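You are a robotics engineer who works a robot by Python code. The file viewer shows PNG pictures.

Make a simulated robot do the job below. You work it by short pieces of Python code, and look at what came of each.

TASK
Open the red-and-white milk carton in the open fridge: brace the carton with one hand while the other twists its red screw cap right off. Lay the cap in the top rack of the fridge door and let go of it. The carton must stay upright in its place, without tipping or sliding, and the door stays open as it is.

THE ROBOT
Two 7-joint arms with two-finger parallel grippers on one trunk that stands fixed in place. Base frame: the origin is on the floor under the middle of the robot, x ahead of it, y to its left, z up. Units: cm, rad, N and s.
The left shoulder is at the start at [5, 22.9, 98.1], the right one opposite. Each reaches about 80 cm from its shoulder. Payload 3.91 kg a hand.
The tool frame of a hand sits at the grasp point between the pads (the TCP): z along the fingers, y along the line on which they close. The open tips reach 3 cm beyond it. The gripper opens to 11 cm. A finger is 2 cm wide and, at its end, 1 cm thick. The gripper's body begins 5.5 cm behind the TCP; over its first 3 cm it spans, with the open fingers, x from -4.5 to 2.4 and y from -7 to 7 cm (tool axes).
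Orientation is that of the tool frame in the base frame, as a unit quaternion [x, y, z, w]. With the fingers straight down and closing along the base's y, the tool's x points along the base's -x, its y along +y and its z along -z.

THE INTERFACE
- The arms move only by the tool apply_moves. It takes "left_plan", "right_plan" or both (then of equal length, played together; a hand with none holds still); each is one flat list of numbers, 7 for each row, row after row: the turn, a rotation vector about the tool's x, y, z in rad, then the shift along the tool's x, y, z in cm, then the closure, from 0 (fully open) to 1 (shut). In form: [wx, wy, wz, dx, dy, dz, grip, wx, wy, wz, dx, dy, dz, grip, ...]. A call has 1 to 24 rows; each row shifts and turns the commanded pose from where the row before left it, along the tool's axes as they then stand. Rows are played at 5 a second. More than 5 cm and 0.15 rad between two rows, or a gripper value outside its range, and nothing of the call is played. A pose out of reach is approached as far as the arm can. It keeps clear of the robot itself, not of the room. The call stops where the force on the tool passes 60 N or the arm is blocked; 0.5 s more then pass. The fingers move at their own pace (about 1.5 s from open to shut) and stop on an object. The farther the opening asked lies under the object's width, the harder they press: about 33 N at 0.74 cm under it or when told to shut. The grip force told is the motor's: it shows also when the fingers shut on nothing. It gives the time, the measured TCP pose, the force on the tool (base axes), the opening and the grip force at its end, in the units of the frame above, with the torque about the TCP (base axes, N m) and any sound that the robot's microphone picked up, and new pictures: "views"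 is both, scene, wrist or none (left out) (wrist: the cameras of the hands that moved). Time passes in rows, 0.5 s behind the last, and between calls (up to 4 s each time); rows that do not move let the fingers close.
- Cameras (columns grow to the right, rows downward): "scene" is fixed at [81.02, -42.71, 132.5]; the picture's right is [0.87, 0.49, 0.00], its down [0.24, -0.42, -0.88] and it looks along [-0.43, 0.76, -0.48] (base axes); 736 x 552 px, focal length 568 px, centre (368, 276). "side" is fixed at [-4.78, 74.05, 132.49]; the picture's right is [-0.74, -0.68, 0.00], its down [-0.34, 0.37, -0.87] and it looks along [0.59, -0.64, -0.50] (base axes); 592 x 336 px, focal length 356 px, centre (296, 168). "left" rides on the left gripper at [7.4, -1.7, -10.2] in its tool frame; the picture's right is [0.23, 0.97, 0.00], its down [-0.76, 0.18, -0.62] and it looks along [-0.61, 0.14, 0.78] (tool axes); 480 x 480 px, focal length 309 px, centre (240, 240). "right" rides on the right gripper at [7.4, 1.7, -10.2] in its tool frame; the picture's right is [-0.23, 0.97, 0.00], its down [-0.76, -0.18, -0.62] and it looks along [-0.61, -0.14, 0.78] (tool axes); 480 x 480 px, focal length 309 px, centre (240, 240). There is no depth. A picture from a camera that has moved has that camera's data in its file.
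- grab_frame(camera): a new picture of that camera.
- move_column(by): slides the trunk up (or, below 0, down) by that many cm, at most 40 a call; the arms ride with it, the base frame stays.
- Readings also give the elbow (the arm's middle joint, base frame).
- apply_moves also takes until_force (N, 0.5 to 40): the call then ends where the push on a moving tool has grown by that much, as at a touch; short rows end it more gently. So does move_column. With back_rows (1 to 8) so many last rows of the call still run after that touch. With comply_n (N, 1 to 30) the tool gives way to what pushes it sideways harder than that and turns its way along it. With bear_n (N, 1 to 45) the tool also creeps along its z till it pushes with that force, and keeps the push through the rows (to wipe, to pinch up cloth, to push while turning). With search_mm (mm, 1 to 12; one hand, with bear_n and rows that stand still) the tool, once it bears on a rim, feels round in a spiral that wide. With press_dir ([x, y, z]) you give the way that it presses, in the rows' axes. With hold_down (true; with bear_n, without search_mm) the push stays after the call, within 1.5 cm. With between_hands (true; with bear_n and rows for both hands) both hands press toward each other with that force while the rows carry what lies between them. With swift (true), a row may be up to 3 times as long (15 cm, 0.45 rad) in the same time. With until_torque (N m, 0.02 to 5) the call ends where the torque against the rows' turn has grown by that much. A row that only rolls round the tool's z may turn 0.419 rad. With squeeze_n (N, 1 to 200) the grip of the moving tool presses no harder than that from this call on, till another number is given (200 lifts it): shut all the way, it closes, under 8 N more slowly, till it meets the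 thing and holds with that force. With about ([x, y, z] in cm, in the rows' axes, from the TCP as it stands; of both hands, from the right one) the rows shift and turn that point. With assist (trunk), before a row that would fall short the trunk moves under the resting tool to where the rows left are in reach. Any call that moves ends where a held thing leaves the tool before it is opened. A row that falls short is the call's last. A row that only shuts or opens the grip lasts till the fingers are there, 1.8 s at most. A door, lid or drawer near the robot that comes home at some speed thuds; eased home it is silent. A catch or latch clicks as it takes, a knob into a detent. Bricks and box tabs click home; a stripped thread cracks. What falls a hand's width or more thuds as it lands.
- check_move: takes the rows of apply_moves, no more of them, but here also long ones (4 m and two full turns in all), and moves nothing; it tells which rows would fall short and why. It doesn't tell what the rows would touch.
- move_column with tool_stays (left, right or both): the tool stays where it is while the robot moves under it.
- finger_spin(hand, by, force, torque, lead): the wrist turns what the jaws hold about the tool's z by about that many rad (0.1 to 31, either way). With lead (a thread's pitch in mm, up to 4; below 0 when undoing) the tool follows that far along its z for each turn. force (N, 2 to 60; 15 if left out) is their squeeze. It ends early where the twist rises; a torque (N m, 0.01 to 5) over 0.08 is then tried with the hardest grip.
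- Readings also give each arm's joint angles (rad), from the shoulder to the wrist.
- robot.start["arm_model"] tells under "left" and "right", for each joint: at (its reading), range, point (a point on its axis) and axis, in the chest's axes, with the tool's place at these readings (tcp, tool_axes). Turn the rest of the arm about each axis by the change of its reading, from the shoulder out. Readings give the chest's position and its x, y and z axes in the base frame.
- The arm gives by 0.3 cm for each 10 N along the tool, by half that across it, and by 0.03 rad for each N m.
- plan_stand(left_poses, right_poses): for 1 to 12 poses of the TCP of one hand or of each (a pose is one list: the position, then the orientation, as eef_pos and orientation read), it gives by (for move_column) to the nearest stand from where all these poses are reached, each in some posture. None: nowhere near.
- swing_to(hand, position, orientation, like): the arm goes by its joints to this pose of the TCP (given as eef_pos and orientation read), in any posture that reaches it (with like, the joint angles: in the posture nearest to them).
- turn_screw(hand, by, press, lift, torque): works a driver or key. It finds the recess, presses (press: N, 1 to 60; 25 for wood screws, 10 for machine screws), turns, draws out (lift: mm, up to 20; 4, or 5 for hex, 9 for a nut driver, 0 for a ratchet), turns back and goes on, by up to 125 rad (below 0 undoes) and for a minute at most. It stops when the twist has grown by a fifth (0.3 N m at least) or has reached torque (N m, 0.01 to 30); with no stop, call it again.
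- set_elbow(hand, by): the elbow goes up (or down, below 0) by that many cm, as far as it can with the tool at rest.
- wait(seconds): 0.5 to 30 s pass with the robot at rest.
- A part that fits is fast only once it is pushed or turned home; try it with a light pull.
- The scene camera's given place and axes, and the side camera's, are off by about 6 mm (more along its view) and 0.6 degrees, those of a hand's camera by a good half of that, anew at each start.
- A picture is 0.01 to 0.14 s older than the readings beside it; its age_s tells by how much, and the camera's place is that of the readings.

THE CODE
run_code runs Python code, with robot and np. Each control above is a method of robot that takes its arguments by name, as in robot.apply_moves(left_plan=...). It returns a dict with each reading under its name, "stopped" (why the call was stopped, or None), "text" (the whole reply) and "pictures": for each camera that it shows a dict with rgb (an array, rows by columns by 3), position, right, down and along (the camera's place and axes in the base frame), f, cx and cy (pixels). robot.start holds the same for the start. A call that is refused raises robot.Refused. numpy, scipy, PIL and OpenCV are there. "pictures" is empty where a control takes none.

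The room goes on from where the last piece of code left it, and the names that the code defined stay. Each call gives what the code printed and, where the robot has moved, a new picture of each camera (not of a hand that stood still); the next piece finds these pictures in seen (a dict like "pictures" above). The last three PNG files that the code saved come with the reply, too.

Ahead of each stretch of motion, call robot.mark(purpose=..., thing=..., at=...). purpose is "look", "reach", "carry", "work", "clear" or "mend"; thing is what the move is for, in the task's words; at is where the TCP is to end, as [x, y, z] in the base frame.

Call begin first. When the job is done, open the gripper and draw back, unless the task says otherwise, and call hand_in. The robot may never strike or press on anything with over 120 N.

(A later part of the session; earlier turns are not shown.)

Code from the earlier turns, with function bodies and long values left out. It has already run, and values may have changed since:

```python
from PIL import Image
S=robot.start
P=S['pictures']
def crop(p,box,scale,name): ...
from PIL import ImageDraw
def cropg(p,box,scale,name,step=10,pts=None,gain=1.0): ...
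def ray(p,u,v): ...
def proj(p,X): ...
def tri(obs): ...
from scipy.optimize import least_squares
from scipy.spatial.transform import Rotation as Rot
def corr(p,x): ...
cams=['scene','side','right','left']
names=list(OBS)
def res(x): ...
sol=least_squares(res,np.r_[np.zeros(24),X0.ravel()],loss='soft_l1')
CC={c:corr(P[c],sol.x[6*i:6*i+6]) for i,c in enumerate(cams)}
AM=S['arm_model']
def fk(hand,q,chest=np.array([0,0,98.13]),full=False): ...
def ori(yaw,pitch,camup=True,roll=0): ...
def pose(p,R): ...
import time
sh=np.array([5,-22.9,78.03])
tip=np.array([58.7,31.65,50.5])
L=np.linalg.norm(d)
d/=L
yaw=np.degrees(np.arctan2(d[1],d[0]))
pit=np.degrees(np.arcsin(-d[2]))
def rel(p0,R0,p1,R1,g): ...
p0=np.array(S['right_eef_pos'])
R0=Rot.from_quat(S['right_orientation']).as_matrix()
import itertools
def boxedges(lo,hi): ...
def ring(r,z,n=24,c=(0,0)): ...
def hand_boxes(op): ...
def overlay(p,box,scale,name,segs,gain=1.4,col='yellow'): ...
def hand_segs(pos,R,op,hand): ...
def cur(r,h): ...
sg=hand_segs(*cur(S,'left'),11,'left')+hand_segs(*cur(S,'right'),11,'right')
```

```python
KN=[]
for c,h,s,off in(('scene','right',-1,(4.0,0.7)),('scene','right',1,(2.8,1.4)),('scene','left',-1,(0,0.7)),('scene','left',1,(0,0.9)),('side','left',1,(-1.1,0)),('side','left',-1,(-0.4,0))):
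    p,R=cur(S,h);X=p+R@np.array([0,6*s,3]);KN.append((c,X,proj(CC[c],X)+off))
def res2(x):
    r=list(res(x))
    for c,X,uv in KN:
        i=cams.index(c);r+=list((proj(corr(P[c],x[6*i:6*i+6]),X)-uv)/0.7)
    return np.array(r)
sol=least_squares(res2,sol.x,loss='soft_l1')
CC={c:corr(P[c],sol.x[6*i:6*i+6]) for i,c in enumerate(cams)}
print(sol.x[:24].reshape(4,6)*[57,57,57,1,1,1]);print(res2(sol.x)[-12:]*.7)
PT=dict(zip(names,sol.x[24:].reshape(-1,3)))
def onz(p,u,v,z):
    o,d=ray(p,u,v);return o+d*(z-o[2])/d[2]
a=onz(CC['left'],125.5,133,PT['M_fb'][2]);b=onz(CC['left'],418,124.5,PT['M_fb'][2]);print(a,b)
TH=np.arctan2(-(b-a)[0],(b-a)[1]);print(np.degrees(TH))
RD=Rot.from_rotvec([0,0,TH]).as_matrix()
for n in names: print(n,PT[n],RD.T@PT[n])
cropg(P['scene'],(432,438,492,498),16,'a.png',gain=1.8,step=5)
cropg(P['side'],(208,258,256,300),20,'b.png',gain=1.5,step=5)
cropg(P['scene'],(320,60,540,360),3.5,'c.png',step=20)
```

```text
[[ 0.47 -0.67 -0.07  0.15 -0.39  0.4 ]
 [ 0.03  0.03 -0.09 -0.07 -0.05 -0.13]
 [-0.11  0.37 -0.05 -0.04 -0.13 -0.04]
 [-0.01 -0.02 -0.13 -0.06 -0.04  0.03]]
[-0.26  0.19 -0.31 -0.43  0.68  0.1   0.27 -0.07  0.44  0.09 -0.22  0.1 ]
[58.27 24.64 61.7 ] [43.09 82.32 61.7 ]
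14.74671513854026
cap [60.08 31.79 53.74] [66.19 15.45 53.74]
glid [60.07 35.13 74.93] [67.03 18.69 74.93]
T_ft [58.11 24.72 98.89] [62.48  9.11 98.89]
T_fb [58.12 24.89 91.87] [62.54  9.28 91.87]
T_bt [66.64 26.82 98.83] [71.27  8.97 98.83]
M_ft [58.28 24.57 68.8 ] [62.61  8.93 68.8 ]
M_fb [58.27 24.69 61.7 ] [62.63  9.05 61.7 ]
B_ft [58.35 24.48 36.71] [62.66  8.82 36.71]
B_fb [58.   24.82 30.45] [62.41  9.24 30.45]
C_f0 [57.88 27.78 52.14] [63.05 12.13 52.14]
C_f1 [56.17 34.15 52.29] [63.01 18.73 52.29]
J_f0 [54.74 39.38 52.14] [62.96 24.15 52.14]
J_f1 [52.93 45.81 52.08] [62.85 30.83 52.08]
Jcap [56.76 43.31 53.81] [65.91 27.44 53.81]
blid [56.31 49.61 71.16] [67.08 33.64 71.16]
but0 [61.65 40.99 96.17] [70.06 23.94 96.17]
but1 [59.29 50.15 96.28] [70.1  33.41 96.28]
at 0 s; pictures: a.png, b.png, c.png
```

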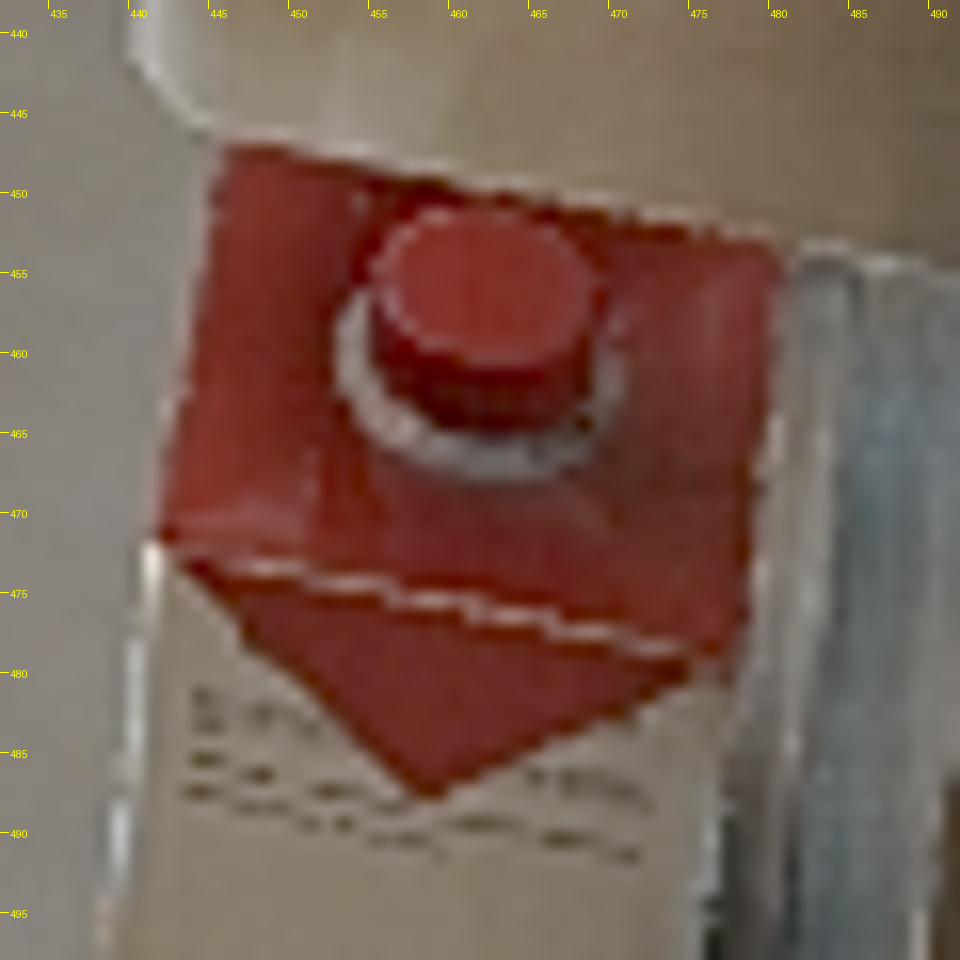

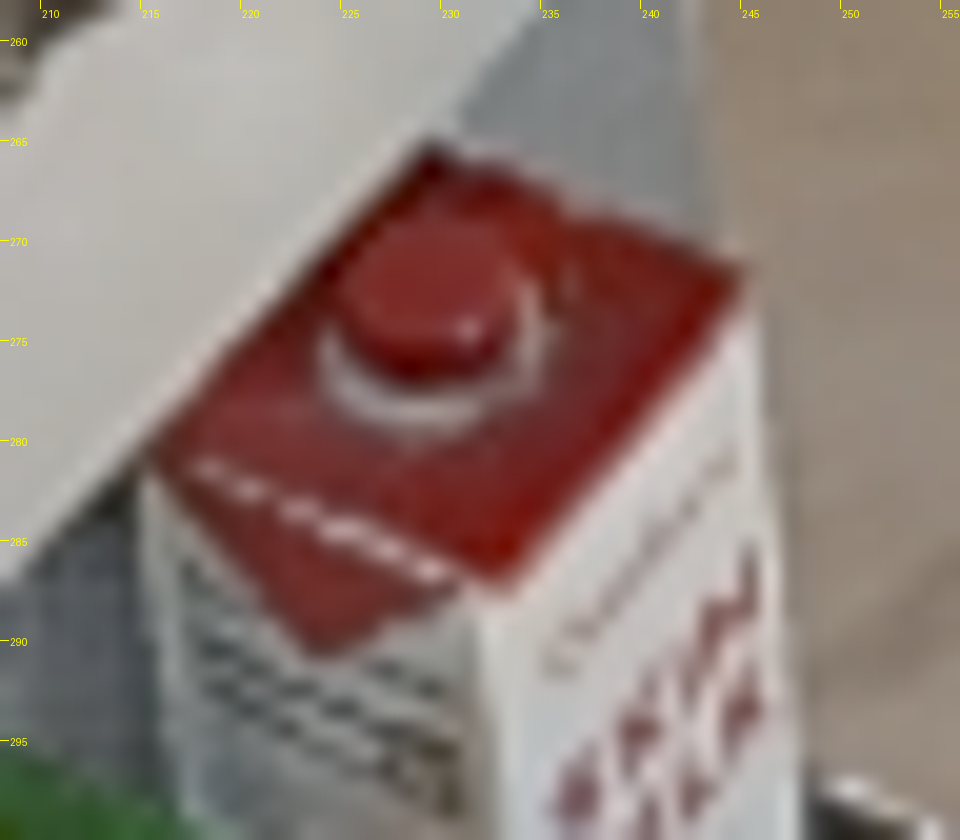

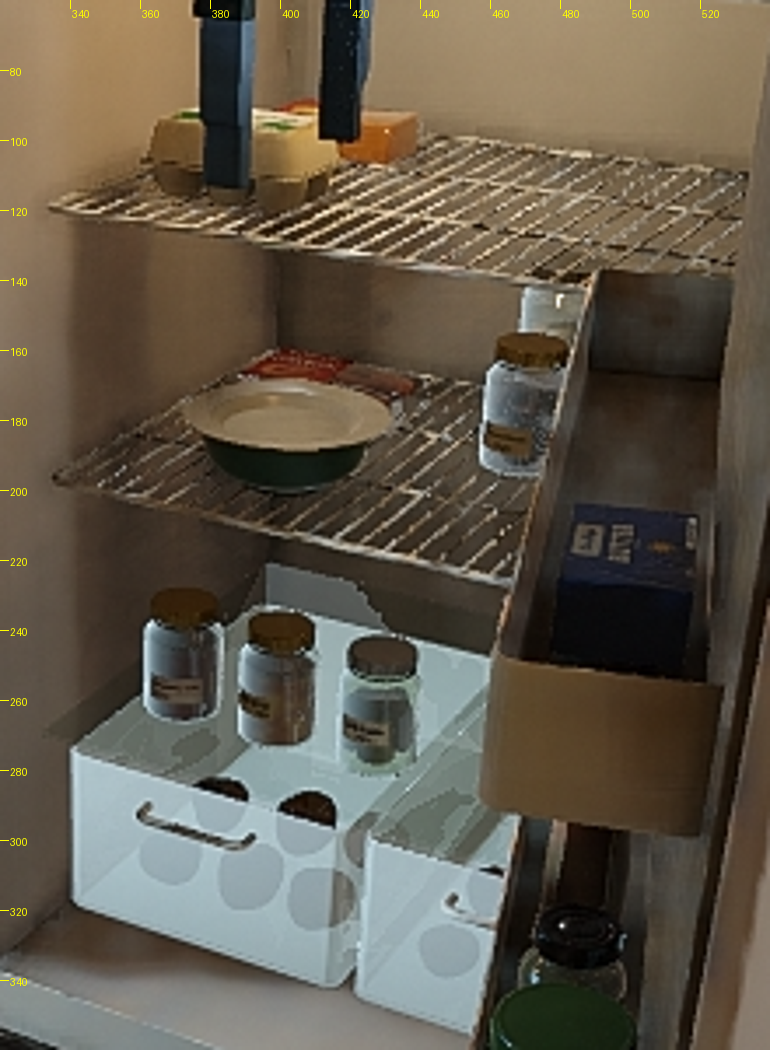

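```python
THd=np.degrees(TH)
def D(n,u,z): return RD@np.array([n,u,z],float)
def sdbox(X,lo,hi):
    lo=np.array(lo);hi=np.array(hi);q=np.abs(X-(lo+hi)/2)-(hi-lo)/2
    return np.linalg.norm(np.maximum(q,0),axis=1)+np.minimum(q.max(1),0)
def sdcyl(X,c,r,z0,z1):
    q=np.c_[np.linalg.norm(X[:,:2]-c,axis=1)-r,np.abs(X[:,2]-(z0+z1)/2)-(z1-z0)/2]
    return np.linalg.norm(np.maximum(q,0),axis=1)+np.minimum(q.max(1),0)
def hparts(op,hand):
    h=op/2;B={}
    for s in(1,-1):
        for k,(z0,z1,t,w) in enumerate(((0.5,3,1.0,1),(-5.5,0.5,1.45,1),(-6.5,-4.3,1.55,1.2))):
            y=sorted([s*h,s*(h+t)]);B[f'f{s}_{k}']=('b',[-w,y[0],z0],[w,y[1],z1])
    B['body']=('b',[-2.4,-5.6,-9.9],[2.4,5.6,-5.5]);B['box']=('b',[-4.5,-1.3,-9.1],[-2.4,1.3,-5.6])
    B['cable']=('b',[-4.3,-0.4,-15],[-2.4,0.4,-9.1])
    sy=-1.9 if hand=='left' else 1.9
    B['cam']=('b',[6.4,sy-1.4,-12.8],[9.8,sy+1.4,-9.5]);B['rod']=('b',[3,sy*.7-.8,-12.7],[6.5,sy*.7+.8,-11.1])
    B['wrist']=('c',np.zeros(2),3.7,-15,-9.9);B['wrist2']=('c',np.zeros(2),4.7,-23,-15)
    return B
def sdp(X,pt): return sdbox(X,pt[1],pt[2]) if pt[0]=='b' else sdcyl(X,*pt[1:])
def samp(pt,st=0.3):
    if pt[0]=='b':
        return np.vstack([np.linspace(a,b,int(np.linalg.norm(a-b)/st)+2) for a,b in boxedges(pt[1],pt[2])])
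    a=np.linspace(0,2*np.pi,36,endpoint=False)
    return np.vstack([np.c_[pt[1][0]+pt[2]*np.cos(a),pt[1][1]+pt[2]*np.sin(a),np.full(36,z)] for z in np.linspace(pt[3],pt[4],5)])
_c={}
def hpts(op,hand):
    k=(round(op,2),hand)
    if k not in _c:
        B=hparts(op,hand);L=[(n,samp(p)) for n,p in B.items()]
        _c[k]=(np.vstack([x for _,x in L]),sum([[n]*len(x) for n,x in L],[]))
    return _c[k]
CAP=np.array([66.2,15.45,53.74]);ZT=52.25
def mkenv():
    return {'wall':('b',[71.25,3,20],[79,80,122]),'mid':('b',[62.5,9,61.7],[71.3,69,68.9]),'top':('b',[62.5,9,91.8],[71.3,69,98.9]),'bot':('b',[62.5,9,30],[71.3,69,36.8]),
 'juice':('b',[62.9,24.1,30],[69.6,30.9,52.3]),'jcap':('c',np.array([66.1,27.45]),1.4,52,53.85)}
ENV=mkenv()
def envclear(p,R,op,hand,env=None):
    X,N=hpts(op,hand);Xd=(X@R.T+p)@RD;best=(99,)
    for k,e in (env or ENV).items():
        d=sdp(Xd,e);i=d.argmin()
        if d[i]<best[0]:best=(round(float(d[i]),2),N[i],k)
    return best
def hhclear(pl,Rl,ol,pr,Rr,o_r,skipf=False):
    best=(99,)
    for (pa,Ra,oa,ha),(pb,Rb,ob,hb) in(((pl,Rl,ol,'left'),(pr,Rr,o_r,'right')),((pr,Rr,o_r,'right'),(pl,Rl,ol,'left'))):
        X,N=hpts(oa,ha);Xb=(X@Ra.T+pa-pb)@Rb;isf=np.array([n[0]=='f' for n in N])
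        for k,e in hparts(ob,hb).items():
            d=sdp(Xb,e)
            if skipf and k[0]=='f': d=np.where(isf,99,d)
            i=d.argmin()
            if d[i]<best[0]:best=(round(float(d[i]),2),ha[0]+':'+N[i],hb[0]+':'+k)
    return best
def lpose(dl,pitch,cu=False,s=0.6,zlow=None,dz=0):
    R=ori(THd+dl,pitch,cu);low=np.array([-1 if cu else 1,0,3.])
    a=np.radians(dl);zl=ZT+0.4 if zlow is None else zlow
    tip=D(CAP[0]+s*np.cos(a),CAP[1]+s*np.sin(a),zl+dz)
    return tip-R@low,R
for cu in(False,True):
  for pit in(5,10,15,20,25):
    print(cu,pit,[(dl,)+envclear(*lpose(dl,pit,cu),3.3,'left') for dl in(-40,-50,-60,-65,-70,-75)])
CH=np.array([0,0,78.05])
def ik(hand,p,R,q0=None,chest=CH,n=6,seed=0):
    rg=np.array(AM[hand]['range']);rs=np.random.RandomState(seed);out=[]
    def f(q):
        a,B=fk(hand,q,chest);return np.r_[a-p,20*Rot.from_matrix(B.T@R).as_rotvec()]
    for k in range(n):
        x0=np.clip(q0,rg[:,0]+1e-4,rg[:,1]-1e-4) if (k==0 and q0 is not None) else rs.uniform(rg[:,0],rg[:,1])
        s=least_squares(f,x0,bounds=(rg[:,0],rg[:,1]),max_nfev=80);out.append((np.linalg.norm(s.fun),s.x))
    out.sort(key=lambda t:round(t[0],2));return out
def rpose(dr,pitch,a,b,op=0,cu=False,dz=0,roll=0,one=False):
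    R=ori(THd+dr,pitch,cu,roll);sl=-1 if cu else 1
    low=np.array([sl,sl*(op/2+0.5) if one else 0,3.])
    return D(CAP[0]-a,CAP[1]-b,ZT+dz)-R@low,R
for dr in(30,40,50,55,60,65):
  for pit in(15,25):
    e,q=ik('right',*rpose(dr,pit,2.3,2.7),n=4)[0];print(dr,pit,round(e,2),q)
```

```text
False 5 [(-40, -0.3, 'body', 'juice'), (-50, -0.3, 'body', 'juice'), (-60, -0.3, 'body', 'jcap'), (-65, -0.33, 'body', 'jcap'), (-70, -0.72, 'wrist', 'juice'), (-75, -0.99, 'wrist', 'juice')]
False 10 [(-40, 0.45, 'body', 'juice'), (-50, 0.45, 'body', 'juice'), (-60, -0.75, 'body', 'jcap'), (-65, -0.64, 'body', 'jcap'), (-70, -0.34, 'body', 'jcap'), (-75, -0.38, 'wrist', 'jcap')]
False 15 [(-40, 1.2, 'body', 'juice'), (-50, 0.64, 'body', 'jcap'), (-60, -0.03, 'body', 'jcap'), (-65, 0.1, 'body', 'jcap'), (-70, -0.54, 'wrist2', 'mid'), (-75, -1.1, 'wrist2', 'mid')]
False 20 [(-40, 0.75, 'box', 'mid'), (-50, 0.28, 'box', 'mid'), (-60, -0.26, 'box', 'mid'), (-65, -0.65, 'wrist2', 'mid'), (-70, -1.43, 'wrist2', 'mid'), (-75, -2.25, 'wrist2', 'mid')]
False 25 [(-40, 0.0, 'box', 'mid'), (-50, -0.38, 'box', 'mid'), (-60, -0.93, 'box', 'mid'), (-65, -1.35, 'wrist2', 'mid'), (-70, -2.2, 'wrist2', 'mid'), (-75, -3.05, 'wrist2', 'mid')]
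True 5 [(-40, -0.3, 'body', 'juice'), (-50, -0.3, 'body', 'juice'), (-60, -1.1, 'cam', 'mid'), (-65, -2.08, 'cam', 'mid'), (-70, -2.85, 'cam', 'mid'), (-75, -3.09, 'cam', 'mid')]
True 10 [(-40, 0.45, 'body', 'juice'), (-50, 0.09, 'cam', 'mid'), (-60, -1.64, 'cam', 'mid'), (-65, -2.53, 'cam', 'mid'), (-70, -3.44, 'cam', 'mid'), (-75, -3.48, 'cam', 'mid')]
True 15 [(-40, 0.83, 'cam', 'mid'), (-50, -0.65, 'cam', 'mid'), (-60, -2.22, 'cam', 'mid'), (-65, -2.96, 'cam', 'mid'), (-70, -3.52, 'cam', 'mid'), (-75, -3.56, 'cam', 'mid')]
True 20 [(-40, -0.11, 'cam', 'mid'), (-50, -1.44, 'cam', 'mid'), (-60, -2.64, 'cam', 'mid'), (-65, -3.3, 'cam', 'mid'), (-70, -3.51, 'cam', 'mid'), (-75, -3.57, 'cam', 'mid')]
True 25 [(-40, -1.1, 'cam', 'mid'), (-50, -1.96, 'cam', 'mid'), (-60, -3.0, 'cam', 'mid'), (-65, -3.49, 'cam', 'mid'), (-70, -3.56, 'cam', 'mid'), (-75, -3.56, 'cam', 'mid')]
30 15 0.5 [ 0.97 -0.28 -1.35  0.89 -0.23 -0.38  1.18]
30 25 0.79 [ 1.09 -0.27 -1.4   0.94  0.27 -0.54  0.85]
40 15 0.81 [ 0.92 -0.24 -1.18  0.92 -2.79  0.27 -2.74]
40 25 0.0 [ 1.24 -0.26 -1.61  0.83 -2.37  0.3  -2.56]
50 15 0.0 [ 1.32 -0.26 -1.95  0.73 -2.2  -0.16 -2.47]
50 25 0.61 [ 1.32 -0.29 -1.79  0.66 -0.8   0.22  2.27]
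55 15 0.0 [ 1.35 -0.3  -2.07  0.62 -2.44 -0.32 -2.14]
55 25 0.75 [ 1.26 -0.26 -1.61  0.67 -0.93  0.32  2.19]
60 15 0.0 [ 1.29 -0.35 -1.96  0.44 -2.86 -0.48 -1.86]
60 25 0.09 [ 1.42 -0.4  -2.23  0.45 -2.86 -0.46 -1.55]
65 15 0.52 [ 1.2  -0.4  -1.57  0.25 -0.29  0.66  1.43]
65 25 0.59 [ 1.27 -0.4  -1.57  0.31 -0.62  0.64  1.77]
at 0 s; pictures: none, as the robot has not moved
```

```python
for dr in(45,50,55,60,65):
  for pit in(4,8,14):
    p,R=rpose(dr,pit,2.0,2.7,cu=True)
    t=robot.plan_stand(right_poses=[pose(p,R)])['text']
    w=p-19*R[:,2]
    print(dr,pit,t,round(np.linalg.norm(w-sh),1),envclear(p,R,0,'right'),[(dl,hhclear(*lpose(dl,16),3.2,p,R,0)[0],hhclear(*lpose(dl,16),3.2,p,R,0,True)[0]) for dl in(-20,-15,-10)])
for pit in(13,15,16,17,18):
    print(pit,[(dl,)+envclear(*lpose(dl,pit),3.2,'left') for dl in(-45,-48,-50,-52,-55)])
print(robot.plan_stand(left_poses=[pose(*lpose(dl,16)) for dl in(-50,-30,-10)],right_poses=[pose(*rpose(55,8,2,2.7,cu=True))])['text'])
for dl in(-50,-30,-12):
    for e,q in ik('left',*lpose(dl,16),n=5): print(dl,round(e,2),q,fk('left',q,CH,True)[2][3])
```

```text
45 4 by: None 58.7 (6.24, 'f1_0', 'wall') [(-20, -0.25, 2.72), (-15, -0.47, 1.86), (-10, -0.67, 0.95)]
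45 8 by: None 58.3 (6.15, 'f1_0', 'wall') [(-20, -0.3, 2.45), (-15, -0.43, 1.61), (-10, -0.62, 0.7)]
45 14 by: -20.0 58.0 (5.43, 'body', 'mid') [(-20, -0.3, 1.98), (-15, -0.47, 1.16), (-10, -0.63, 0.28)]
50 4 by: None 59.4 (6.19, 'f1_0', 'wall') [(-20, -0.29, 3.45), (-15, -0.47, 2.63), (-10, -0.66, 1.74)]
50 8 by: None 59.0 (6.11, 'f1_0', 'wall') [(-20, -0.29, 3.17), (-15, -0.46, 2.36), (-10, -0.65, 1.49)]
50 14 by: None 58.7 (5.36, 'body', 'mid') [(-20, -0.29, 2.68), (-15, -0.49, 1.89), (-10, -0.69, 1.04)]
55 4 by: None 60.4 (6.15, 'f1_0', 'wall') [(-20, -0.22, 4.13), (-15, -0.4, 3.36), (-10, -0.59, 2.51)]
55 8 by: None 60.0 (6.07, 'f1_0', 'wall') [(-20, -0.29, 3.85), (-15, -0.51, 3.08), (-10, -0.71, 2.24)]
55 14 by: None 59.6 (5.31, 'body', 'mid') [(-20, -0.29, 3.34), (-15, -0.47, 2.59), (-10, -0.66, 1.77)]
60 4 by: None 61.5 (6.11, 'f1_0', 'wall') [(-20, -0.14, 4.61), (-15, -0.32, 4.01), (-10, -0.52, 3.24)]
60 8 by: None 61.1 (6.04, 'f1_0', 'wall') [(-20, -0.28, 4.47), (-15, -0.45, 3.75), (-10, -0.65, 2.96)]
60 14 by: None 60.7 (5.28, 'body', 'mid') [(-20, -0.29, 3.96), (-15, -0.49, 3.25), (-10, -0.61, 2.47)]
65 4 by: None 62.8 (5.46, 'body', 'wall') [(-20, -0.05, 4.89), (-15, -0.24, 4.33), (-10, -0.44, 3.73)]
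65 8 by: None 62.3 (5.33, 'body', 'wall') [(-20, -0.19, 4.83), (-15, -0.37, 4.26), (-10, -0.57, 3.63)]
65 14 by: None 61.9 (5.11, 'body', 'wall') [(-20, -0.34, 4.53), (-15, -0.55, 3.87), (-10, -0.67, 3.13)]
13 [(-45, 0.9, 'body', 'juice'), (-48, 0.9, 'body', 'juice'), (-50, 0.64, 'body', 'jcap'), (-52, 0.31, 'body', 'jcap'), (-55, -0.19, 'body', 'jcap')]
15 [(-45, 1.2, 'body', 'juice'), (-48, 0.96, 'body', 'jcap'), (-50, 0.64, 'body', 'jcap'), (-52, 0.32, 'body', 'jcap'), (-55, 0.03, 'body', 'jcap')]
16 [(-45, 1.19, 'box', 'mid'), (-48, 0.96, 'body', 'jcap'), (-50, 0.66, 'body', 'jcap'), (-52, 0.37, 'body', 'jcap'), (-55, 0.13, 'body', 'jcap')]
17 [(-45, 1.03, 'box', 'mid'), (-48, 0.9, 'box', 'mid'), (-50, 0.71, 'body', 'jcap'), (-52, 0.47, 'body', 'jcap'), (-55, 0.3, 'body', 'jcap')]
18 [(-45, 0.86, 'box', 'mid'), (-48, 0.73, 'box', 'mid'), (-50, 0.63, 'box', 'mid'), (-52, 0.51, 'box', 'mid'), (-55, 0.33, 'box', 'mid')]
by: None
-50 0.0 [ 1.24  1.18 -1.73  1.5  -2.64 -0.31 -2.27] [17.79 50.82 73.39]
-50 0.0 [ 0.61  1.1  -0.84  1.5  -0.67  0.34  1.79] [14.86 49.84 66.14]
-50 0.0 [ 1.38  1.17 -1.92  1.5  -2.44 -0.34 -2.42] [18.54 50.66 74.78]
-50 17.08 [ 0.19 -0.03  0.05  1.8   2.86  0.68  3.  ] [12.77 21.93 47.99]
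-50 22.51 [ 0.86  0.22  2.57  0.03  0.18 -1.16  3.  ] [26.75 30.65 57.28]
-30 0.0 [ 0.34  0.98 -0.54  1.74  0.44 -0.3   0.59] [12.61 48.13 61.6 ]
-30 0.0 [ 0.25  0.87 -0.36  1.74 -2.49  0.37 -2.88] [11.88 46.2  58.69]
-30 0.16 [ 0.92  1.19 -1.36  1.73 -0.51 -0.3   1.86] [15.97 50.89 70.25]
-30 10.88 [ 0.23 -0.15  0.16  1.82  2.86  0.75  3.  ] [13.96 18.59 48.62]
-30 20.55 [ 0.88  0.14  2.57  0.03  0.49 -1.03  3.  ] [27.56 28.25 57.38]
-12 0.0 [ 0.18  0.51 -0.16  1.84  0.05 -0.69  0.5 ] [11.71 37.74 51.6 ]
-12 0.0 [ 1.03  1.1  -1.5   1.84 -0.28 -0.8   1.76] [18.7  49.58 69.95]
-12 1.26 [ 0.16  0.37  0.01  1.83 -2.86  0.69 -3.  ] [11.57 34.15 49.85]
-12 5.25 [ 0.26 -0.24  0.25  1.83  2.86  0.74  3.  ] [14.51 16.12 49.27]
-12 19.24 [ 0.9   0.09  2.57  0.03  0.73 -1.    3.  ] [27.97 26.76 57.5 ]
at 0 s; pictures: scene, side
```

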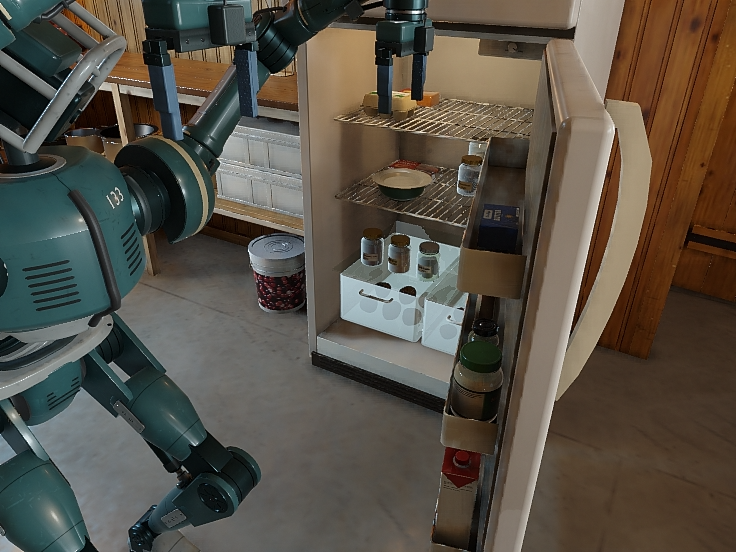

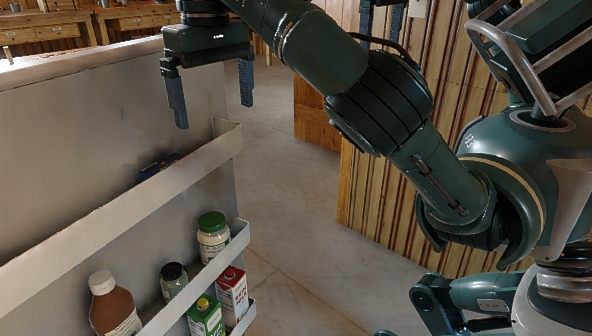

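```python
def flat(rows): return [float(x) for r in rows for x in r]
def chain(p,R,way):
    rows=[]
    for p1,R1,g in way: rows.append(rel(p,R,p1,R1,g));p,R=np.array(p1),R1
    return flat(rows)
pl,Rl=cur(S,'left');pr,Rr=cur(S,'right')
for d_ in(20,17,16,15,14.3,13,11):
    t=robot.check_move(left_plan=chain(pl,Rl,[([40,4+d_,100],Rl,0)]),right_plan=chain(pr,Rr,[([40,4,100],Rr,0)]))['text'];print(d_,t)
up=np.array([0,0,20.08])
for dr,pit in((40,14),(45,8),(50,8),(50,4),(55,8),(55,4),(60,8)):
    p,R=rpose(dr,pit,2.5,2.9,cu=True)
    t=robot.check_move(right_plan=chain(pr,Rr,[(p+up-12*R[:,2],R,1),(p+up-3*R[:,2],R,1),(p+up,R,1)]))['text'];print(dr,pit,round(np.linalg.norm(p-19*R[:,2]-sh),1),t)
```

```text
20 every row is in reach
17 every row is in reach
16 every row is in reach
15 every row is in reach
14.3 every row is in reach
13 every row is in reach
11 every row is in reach
40 14 56.9 every row is in reach
45 8 57.8 every row is in reach
50 8 58.5 every row is in reach
50 4 58.9 every row is in reach
55 8 59.5 every row is in reach
55 4 59.9 every row is in reach
60 8 60.6 every row is in reach
at 0 s; pictures: scene, side
```

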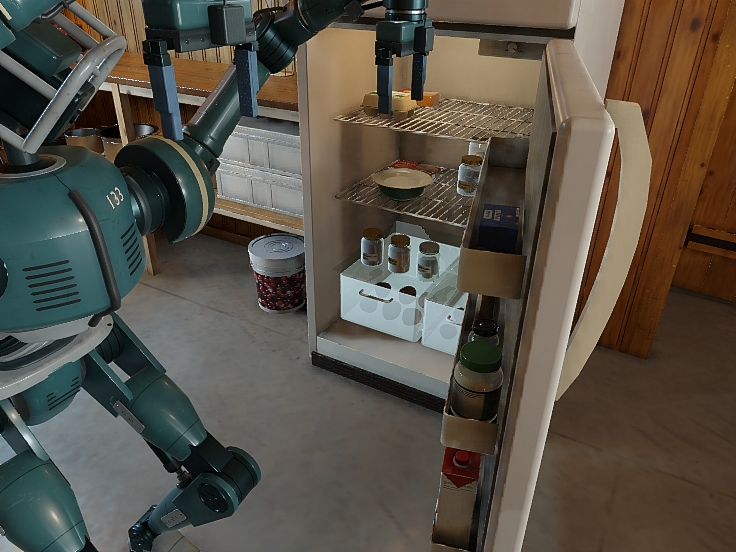

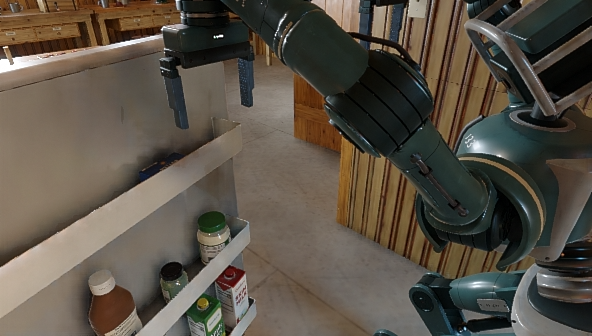

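```python
robot.mark(purpose='reach',thing='milk carton',at=[35,4,99.6])
r=robot.move_column(by=-20)
print(r['text'])
```

```text
time: 3.0
left_eef_pos: [38.74, 44.4, 94.98]
left_orientation: [-0.001, 1.0, 0.0, 0.0]
left_wrist_force: [-0.4, -0.4, 0.1]
left_torque: [0.0, -0.01, 0.03]
left_opening: 10.98
left_grip_force: 0.0
left_joint angles: [-0.236, 2.375, 0.531, 1.126, 2.257, -2.012, 0.035]
left_elbow: [12.04, 43.62, 100.2]
right_eef_pos: [34.91, 4.13, 99.56]
right_orientation: [0.0, 1.0, 0.0, 0.0]
right_wrist_force: [0.3, -0.9, 0.3]
right_torque: [-0.02, -0.03, -0.02]
right_opening: 11.01
right_grip_force: 0.1
right_joint angles: [2.609, -0.087, -1.799, 0.848, -0.555, 2.011, -2.089]
right_elbow: [21.02, -18.02, 104.08]
trunk travel left (down, up): [-0.1, 50.2]
chest position: [0.02, -0.04, 78.03]
chest axes: [[1.0, 0.0, 0.0], [0.0, 1.0, 0.0], [0.0, 0.0, 1.0]]
at 3 s; pictures: scene, right, left, side
```

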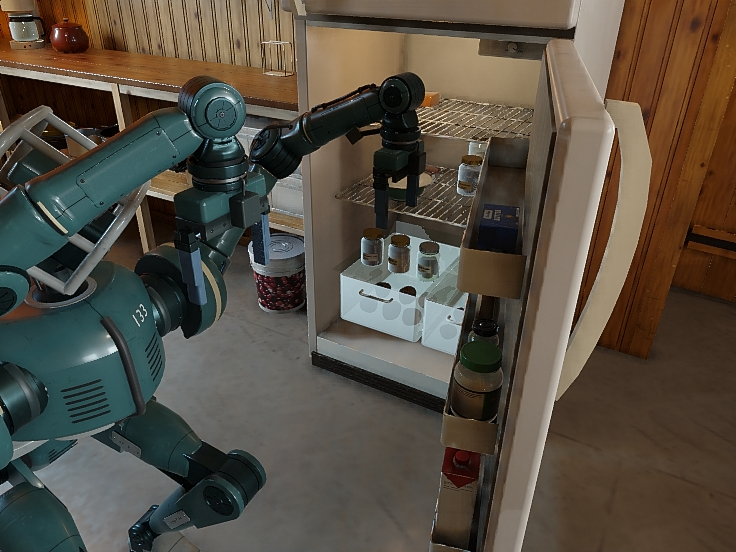

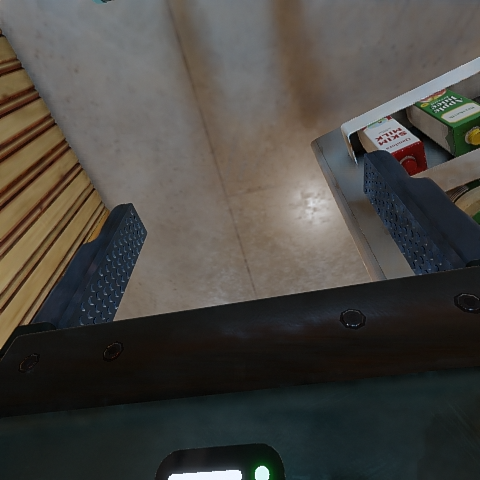

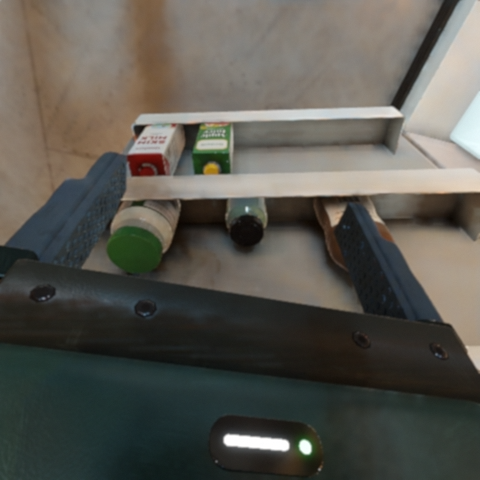

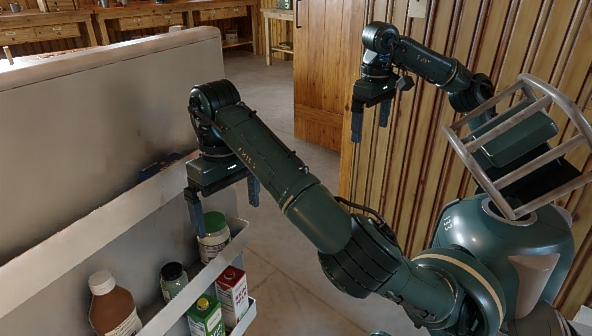

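```python
r1=r;P1=dict(seen)
pl,Rl=cur(r,'left');pr,Rr=cur(r,'right')
for dr,pit,a,b in((50,8,2.5,2.9),(55,8,2.5,2.9),(55,4,2.5,2.9),(60,8,2.5,2.9),(63,8,2.5,2.9),(66,8,2.5,2.9),(40,18,1,1),(40,18,0.5,0.5),(40,18,0,0),(40,18,-.5,-.5),(40,18,-1,-1),(40,18,-2,-2)):
    p,R=rpose(dr,pit,a,b,cu=True)
    t=robot.check_move(right_plan=chain(pr,Rr,[(p-12*R[:,2],R,1),(p-3*R[:,2],R,1),(p,R,1)]))['text']
    e,q=ik('right',p,R,q0=[1.3,-.3,-1.9,.6,.7,.3,-2.1],n=1)[0]
    print(dr,pit,a,b,round(np.linalg.norm(p-19*R[:,2]-sh),1),round(e,2),q,t)
p,R=lpose(-35,16)
print(robot.check_move(left_plan=chain(pl,Rl,[(p-12*R[:,2],R,.5),(*lpose(-50,16),.5),(*lpose(-10,16),.5),(*lpose(-50,16),.5)]))['text'])
def msegs(pos,R,op,hand):
    E=[]
    for pt in hparts(op,hand).values():
        E+=boxedges(pt[1],pt[2]) if pt[0]=='b' else ring(pt[2],pt[3])+ring(pt[2],pt[4])
    return [(pos+R@a,pos+R@b) for a,b in E]
def fixcam(name,p):
    i=cams.index(name);return corr(p,sol.x[6*i:6*i+6])
sg=msegs(pl,Rl,11,'left')+msegs(pr,Rr,11,'right')
overlay(fixcam('scene',P1['scene']),(130,60,300,320),4,'a.png',sg)
overlay(fixcam('scene',P1['scene']),(320,60,460,240),6,'b.png',sg)
overlay(fixcam('side',P1['side']),(170,70,290,250),6,'c.png',sg)
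```

```text
50 8 2.5 2.9 58.5 1.23 [ 1.2  -0.27 -1.76  0.61  0.47  0.28 -2.22] every row is in reach
55 8 2.5 2.9 59.5 0.31 [ 1.21 -0.26 -1.8   0.6   0.47  0.36 -2.21] every row is in reach
55 4 2.5 2.9 59.9 0.0 [ 1.16 -0.28 -1.76  0.54  0.56  0.44 -2.35] every row is in reach
60 8 2.5 2.9 60.6 0.87 [ 1.23 -0.25 -1.85  0.58  0.46  0.44 -2.17] every row is in reach
63 8 2.5 2.9 61.3 0.22 [ 1.15 -0.4  -1.57  0.23 -0.06  0.68 -1.93] every row is in reach
66 8 2.5 2.9 62.1 0.84 [ 1.16 -0.4  -1.57  0.21 -0.09  0.73 -1.91] right hand would fall short: row 3 (row 3: joint 2 at its end (1 is at the shoulder); short by 1.3 cm and 0.0 rad; no clear posture reaches the last pose from here; with assist the robot looks for a place from which the rows are in reach)
40 18 1 1 58.9 0.0 [ 1.2  -0.34 -1.64  0.67  0.43 -0.13 -2.24] every row is in reach
40 18 0.5 0.5 59.6 0.0 [ 1.16 -0.39 -1.53  0.59  0.77 -0.12 -2.72] every row is in reach
40 18 0 0 60.2 0.5 [ 1.17 -0.4  -1.57  0.56  0.78 -0.1  -2.67] right hand would fall short: row 3 (row 3: joint 2 at its end (1 is at the shoulder); short by 0.6 cm and 0.0 rad; no clear posture reaches the last pose from here; with assist the robot looks for a place from which the rows are in reach)
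40 18 -0.5 -0.5 60.8 1.19 [ 1.18 -0.4  -1.57  0.57  0.75 -0.1  -2.64] right hand would fall short: row 3 (row 3: joint 2 at its end (1 is at the shoulder); short by 1.4 cm and 0.0 rad; no clear posture reaches the last pose from here; with assist the robot looks for a place from which the rows are in reach)
40 18 -1 -1 61.5 1.87 [ 1.18 -0.4  -1.57  0.57  0.73 -0.1  -2.61] right hand would fall short: row 3 (row 3: joint 2 at its end (1 is at the shoulder); short by 2.0 cm and 0.0 rad; no clear posture reaches the last pose from here; with assist the robot looks for a place from which the rows are in reach)
40 18 -2 -2 62.8 3.23 [ 1.18 -0.4  -1.57  0.58  0.69 -0.11 -2.57] right hand would fall short: row 2, 3 (row 2: joint 2 at its end (1 is at the shoulder); short by 0.6 cm and 0.0 rad; no clear posture reaches the last pose from here; with assist the robot looks for a place from which the rows are in reach)
left hand would fall short: row 3 (row 3: the arm would meet the robot's body; short by 0.2 cm and 0.105 rad; another posture of the arm reaches the last pose; with assist the robot looks for a place from which the rows are in reach)
at 3 s; pictures: scene, side, a.png, b.png, c.png
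```

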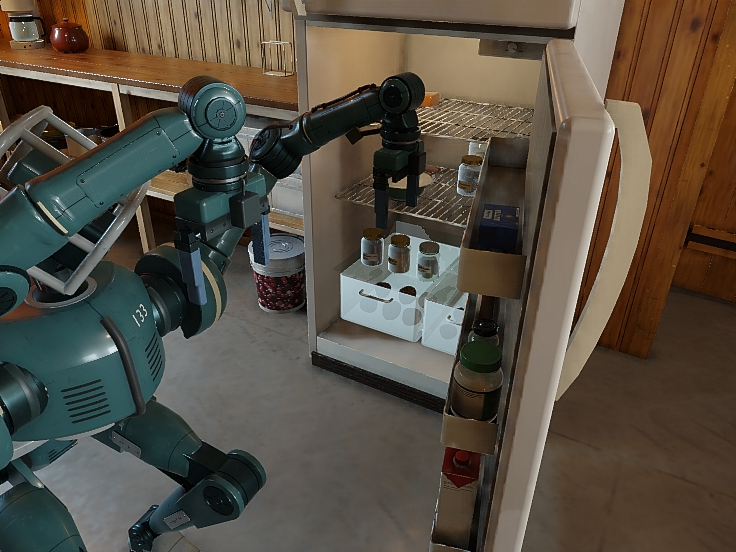

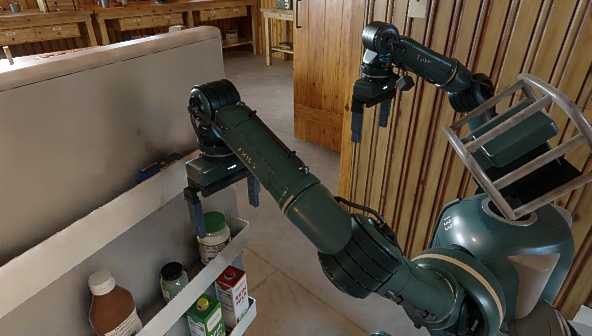

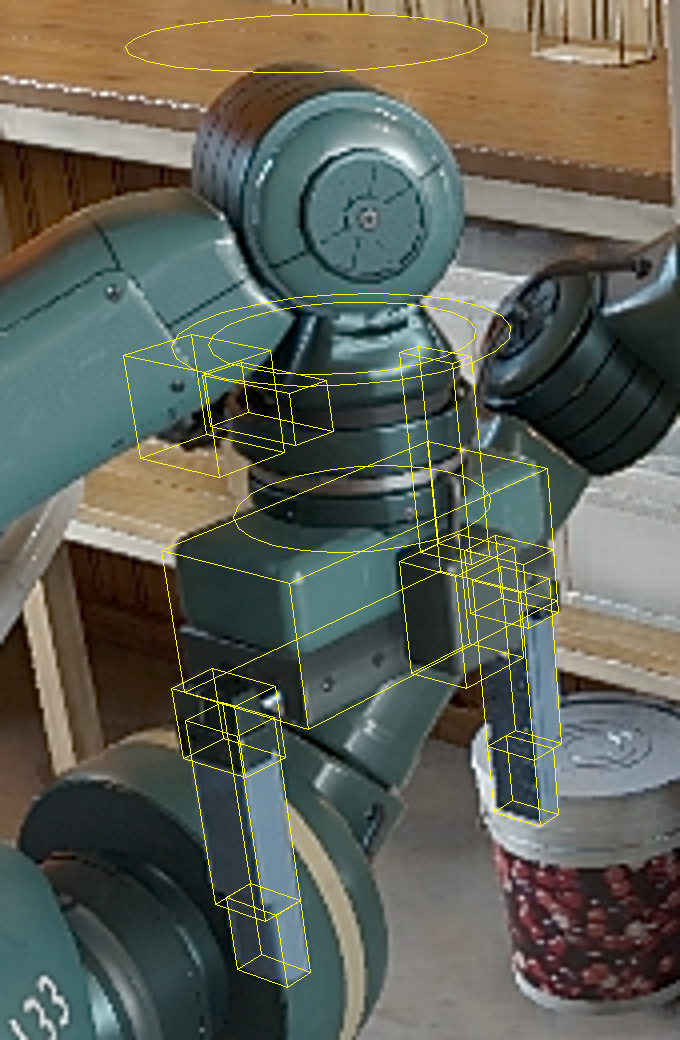

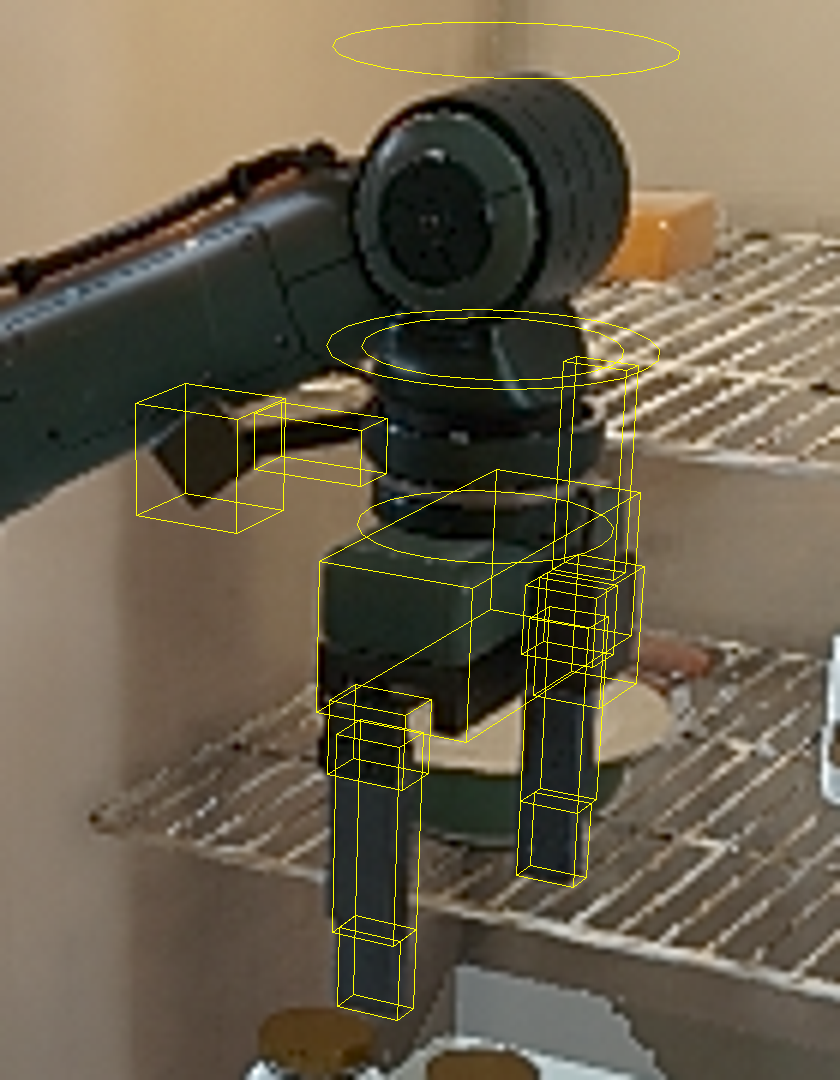

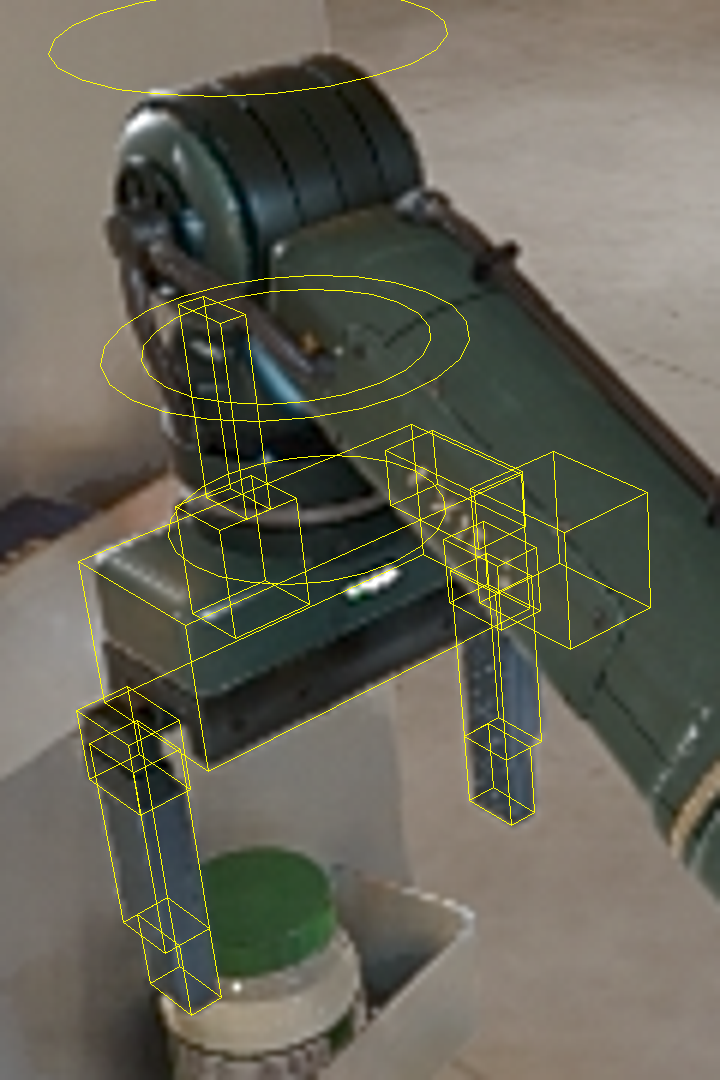

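```python
from scipy.spatial.transform import Slerp
def prof(n,ramp=3):
    v=np.minimum(np.minimum(np.arange(1,n+1),np.arange(n,0,-1))/(ramp+0.5),1);return np.cumsum(v)/v.sum()
def line(p0,R0,p1,R1,g,n,ramp=3,bulge=None):
    sl=Slerp([0,1],Rot.from_matrix([R0,R1]));out=[]
    for t in prof(n,ramp):
        t=min(t,1);p=p0+(np.array(p1)-p0)*t
        if bulge is not None:p=p+np.array(bulge)*4*t*(1-t)
        out.append((p,sl(t).as_matrix(),g))
    return out
def G(op): return float(np.clip(1-op/11,0,1))
pL,RL=lpose(-38,16);hz=D(np.cos(np.radians(-25)),np.sin(np.radians(-25)),0);pL=pL-7.5*hz+[0,0,1.5]
pR,RR=rpose(52,7,2.5,2.9,cu=True);pR=pR-6*RR[:,2]+[0,0,1.2]
WL=line(pl,Rl,pL,RL,G(4.2),24,bulge=[-2,0,0]);WR=line(pr,Rr,pR,RR,1,24,bulge=[0,-1,0])
for a,b in list(zip(WL,WR))[1::2]: print(envclear(a[0],a[1],5,'left'),envclear(b[0],b[1],1,'right'),hhclear(a[0],a[1],5,b[0],b[1],1))
lp=chain(pl,Rl,WL);rp=chain(pr,Rr,WR)
for x in(lp,rp):
    x=np.array(x).reshape(-1,7);print(np.linalg.norm(x[:,:3],axis=1).max(),np.linalg.norm(x[:,3:6],axis=1).max())
print(pL,pR,robot.check_move(left_plan=lp,right_plan=rp)['text'])
```

```text
(9.26, 'box', 'top') (24.95, 'body', 'top') (28.56, 'r:body', 'l:body')
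(9.62, 'box', 'top') (22.42, 'body', 'top') (27.29, 'l:body', 'r:body')
(9.93, 'box', 'top') (20.49, 'body', 'top') (26.05, 'l:body', 'r:body')
(10.37, 'box', 'top') (19.01, 'body', 'top') (25.12, 'r:f1_0', 'l:body')
(11.51, 'f1_0', 'mid') (18.33, 'body', 'top') (22.88, 'r:f1_0', 'l:body')
(8.6, 'f1_0', 'mid') (17.42, 'f1_0', 'mid') (20.62, 'l:f-1_1', 'r:f1_0')
(6.26, 'f1_0', 'mid') (13.81, 'f1_0', 'mid') (18.1, 'l:f-1_0', 'r:f1_0')
(4.88, 'f1_0', 'mid') (10.91, 'f1_0', 'mid') (15.61, 'l:f-1_0', 'r:f1_0')
(3.53, 'f1_0', 'mid') (8.16, 'f1_0', 'mid') (12.73, 'r:f-1_0', 'l:f-1_0')
(2.47, 'f1_0', 'mid') (5.49, 'f1_0', 'mid') (9.81, 'r:f-1_0', 'l:f-1_0')
(4.16, 'f1_1', 'mid') (4.94, 'f1_0', 'mid') (7.29, 'l:f-1_0', 'r:f-1_0')
(3.65, 'f1_0', 'juice') (5.95, 'f1_0', 'mid') (6.24, 'r:f-1_0', 'l:f-1_0')
0.06279352184258873 2.0739998069185654
0.10697437261202077 2.429815547404154
[50.86 33.92 55.94] [54.93 20.26 55.54] every row is in reach
at 3 s; pictures: scene, side
```

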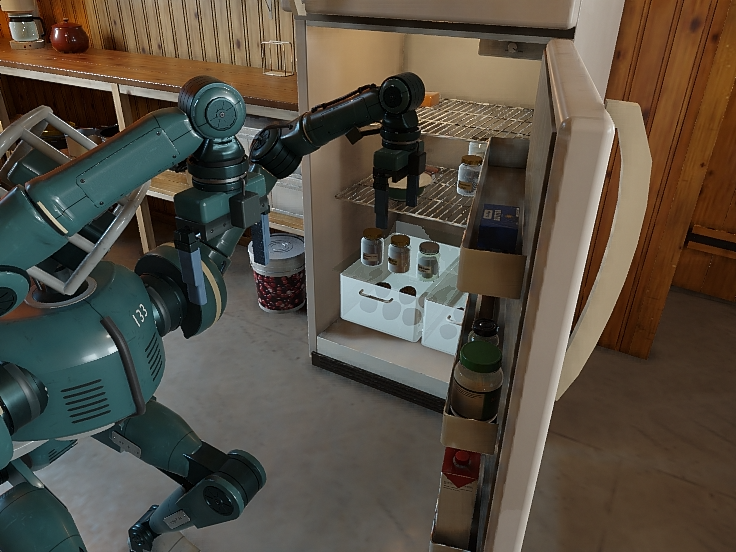

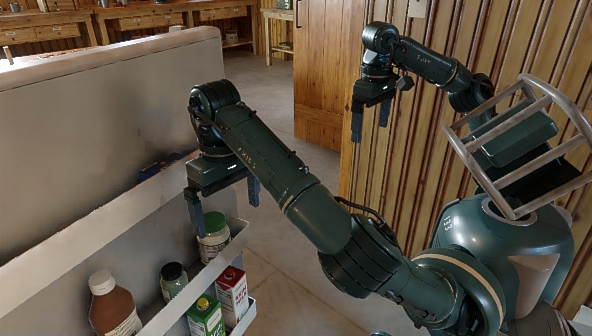

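```python
pL=pL-0.7*hz
WL=line(pl,Rl,pL,RL,G(4.2),24,bulge=[-4,0,0]);lp=chain(pl,Rl,WL)
t=robot.check_move(left_plan=lp,right_plan=rp)['text'];print(t)
if t.startswith('every'):
    robot.mark(purpose='reach',thing='milk carton and its red screw cap',at=[float(x) for x in pR])
    r=robot.apply_moves(left_plan=lp,right_plan=rp)
    print(r['text']);print(pL,pR)
```

```text
every row is in reach
time: 8.3
left_eef_pos: [50.06, 33.92, 55.98]
left_orientation: [0.162, 0.781, -0.122, 0.591]
left_wrist_force: [-0.4, -0.3, 1.1]
left_torque: [0.0, 0.0, 0.01]
left_opening: 4.22
left_grip_force: 0.0
left_joint angles: [-0.103, 0.602, 0.236, 1.948, 1.218, -0.717, -0.555]
left_elbow: [4.35, 40.83, 52.66]
right_eef_pos: [54.96, 20.25, 55.51]
right_orientation: [0.626, 0.411, 0.554, -0.364]
right_wrist_force: [0.2, 0.0, 0.0]
right_torque: [-0.01, 0.02, 0.0]
right_opening: 0.0
right_grip_force: 23.3
right_joint angles: [1.054, 0.047, -1.445, 1.127, -0.38, 0.08, -1.709]
right_elbow: [31.99, -22.27, 62.92]
left joints allow a turn about the tool's z of: [5.411, -1.396]
right joints allow a turn about the tool's z of: [6.109, -1.92]
trunk travel left (down, up): [-0.1, 50.2]
chest position: [0.04, -0.01, 78.0]
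chest axes: [[1.0, 0.0, 0.0001], [0.0, 1.0, 0.0], [-0.0001, 0.0, 1.0]]
[50.17 34.04 55.94] [54.93 20.26 55.54]
at 8 s; pictures: scene, right, left, side
```

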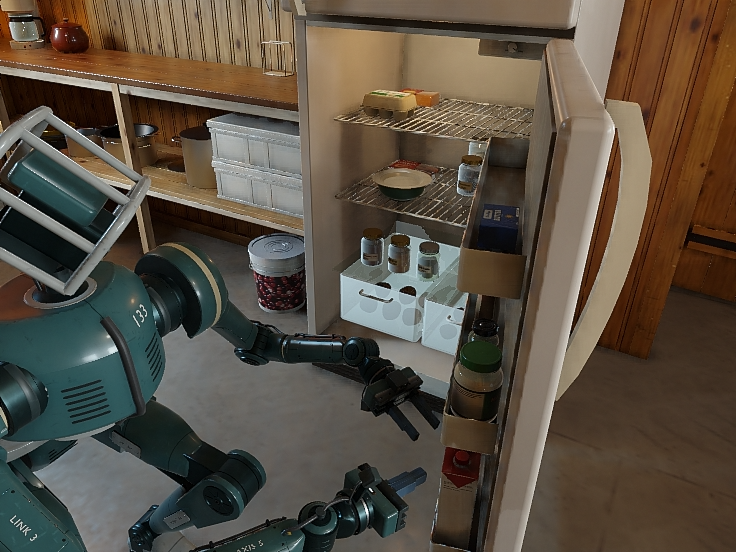

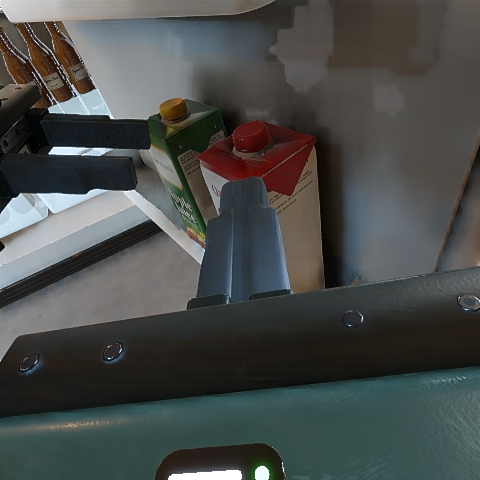

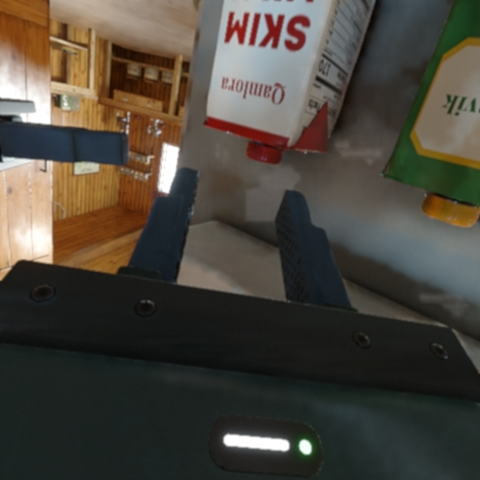

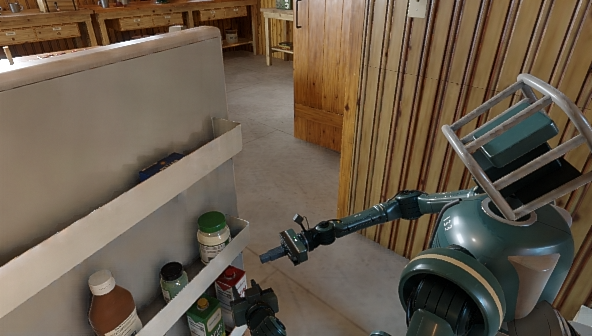

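```python
r2=r;P2=dict(seen)
cropg(P2['right'],(190,105,325,225),8,'a.png',gain=1.6)
cropg(P2['left'],(160,100,335,215),7,'b.png',gain=1.6)
cropg(P2['right'],(90,85,230,205),8,'c.png',gain=2.0)
```

```text
at 8 s; pictures: a.png, b.png, c.png
```

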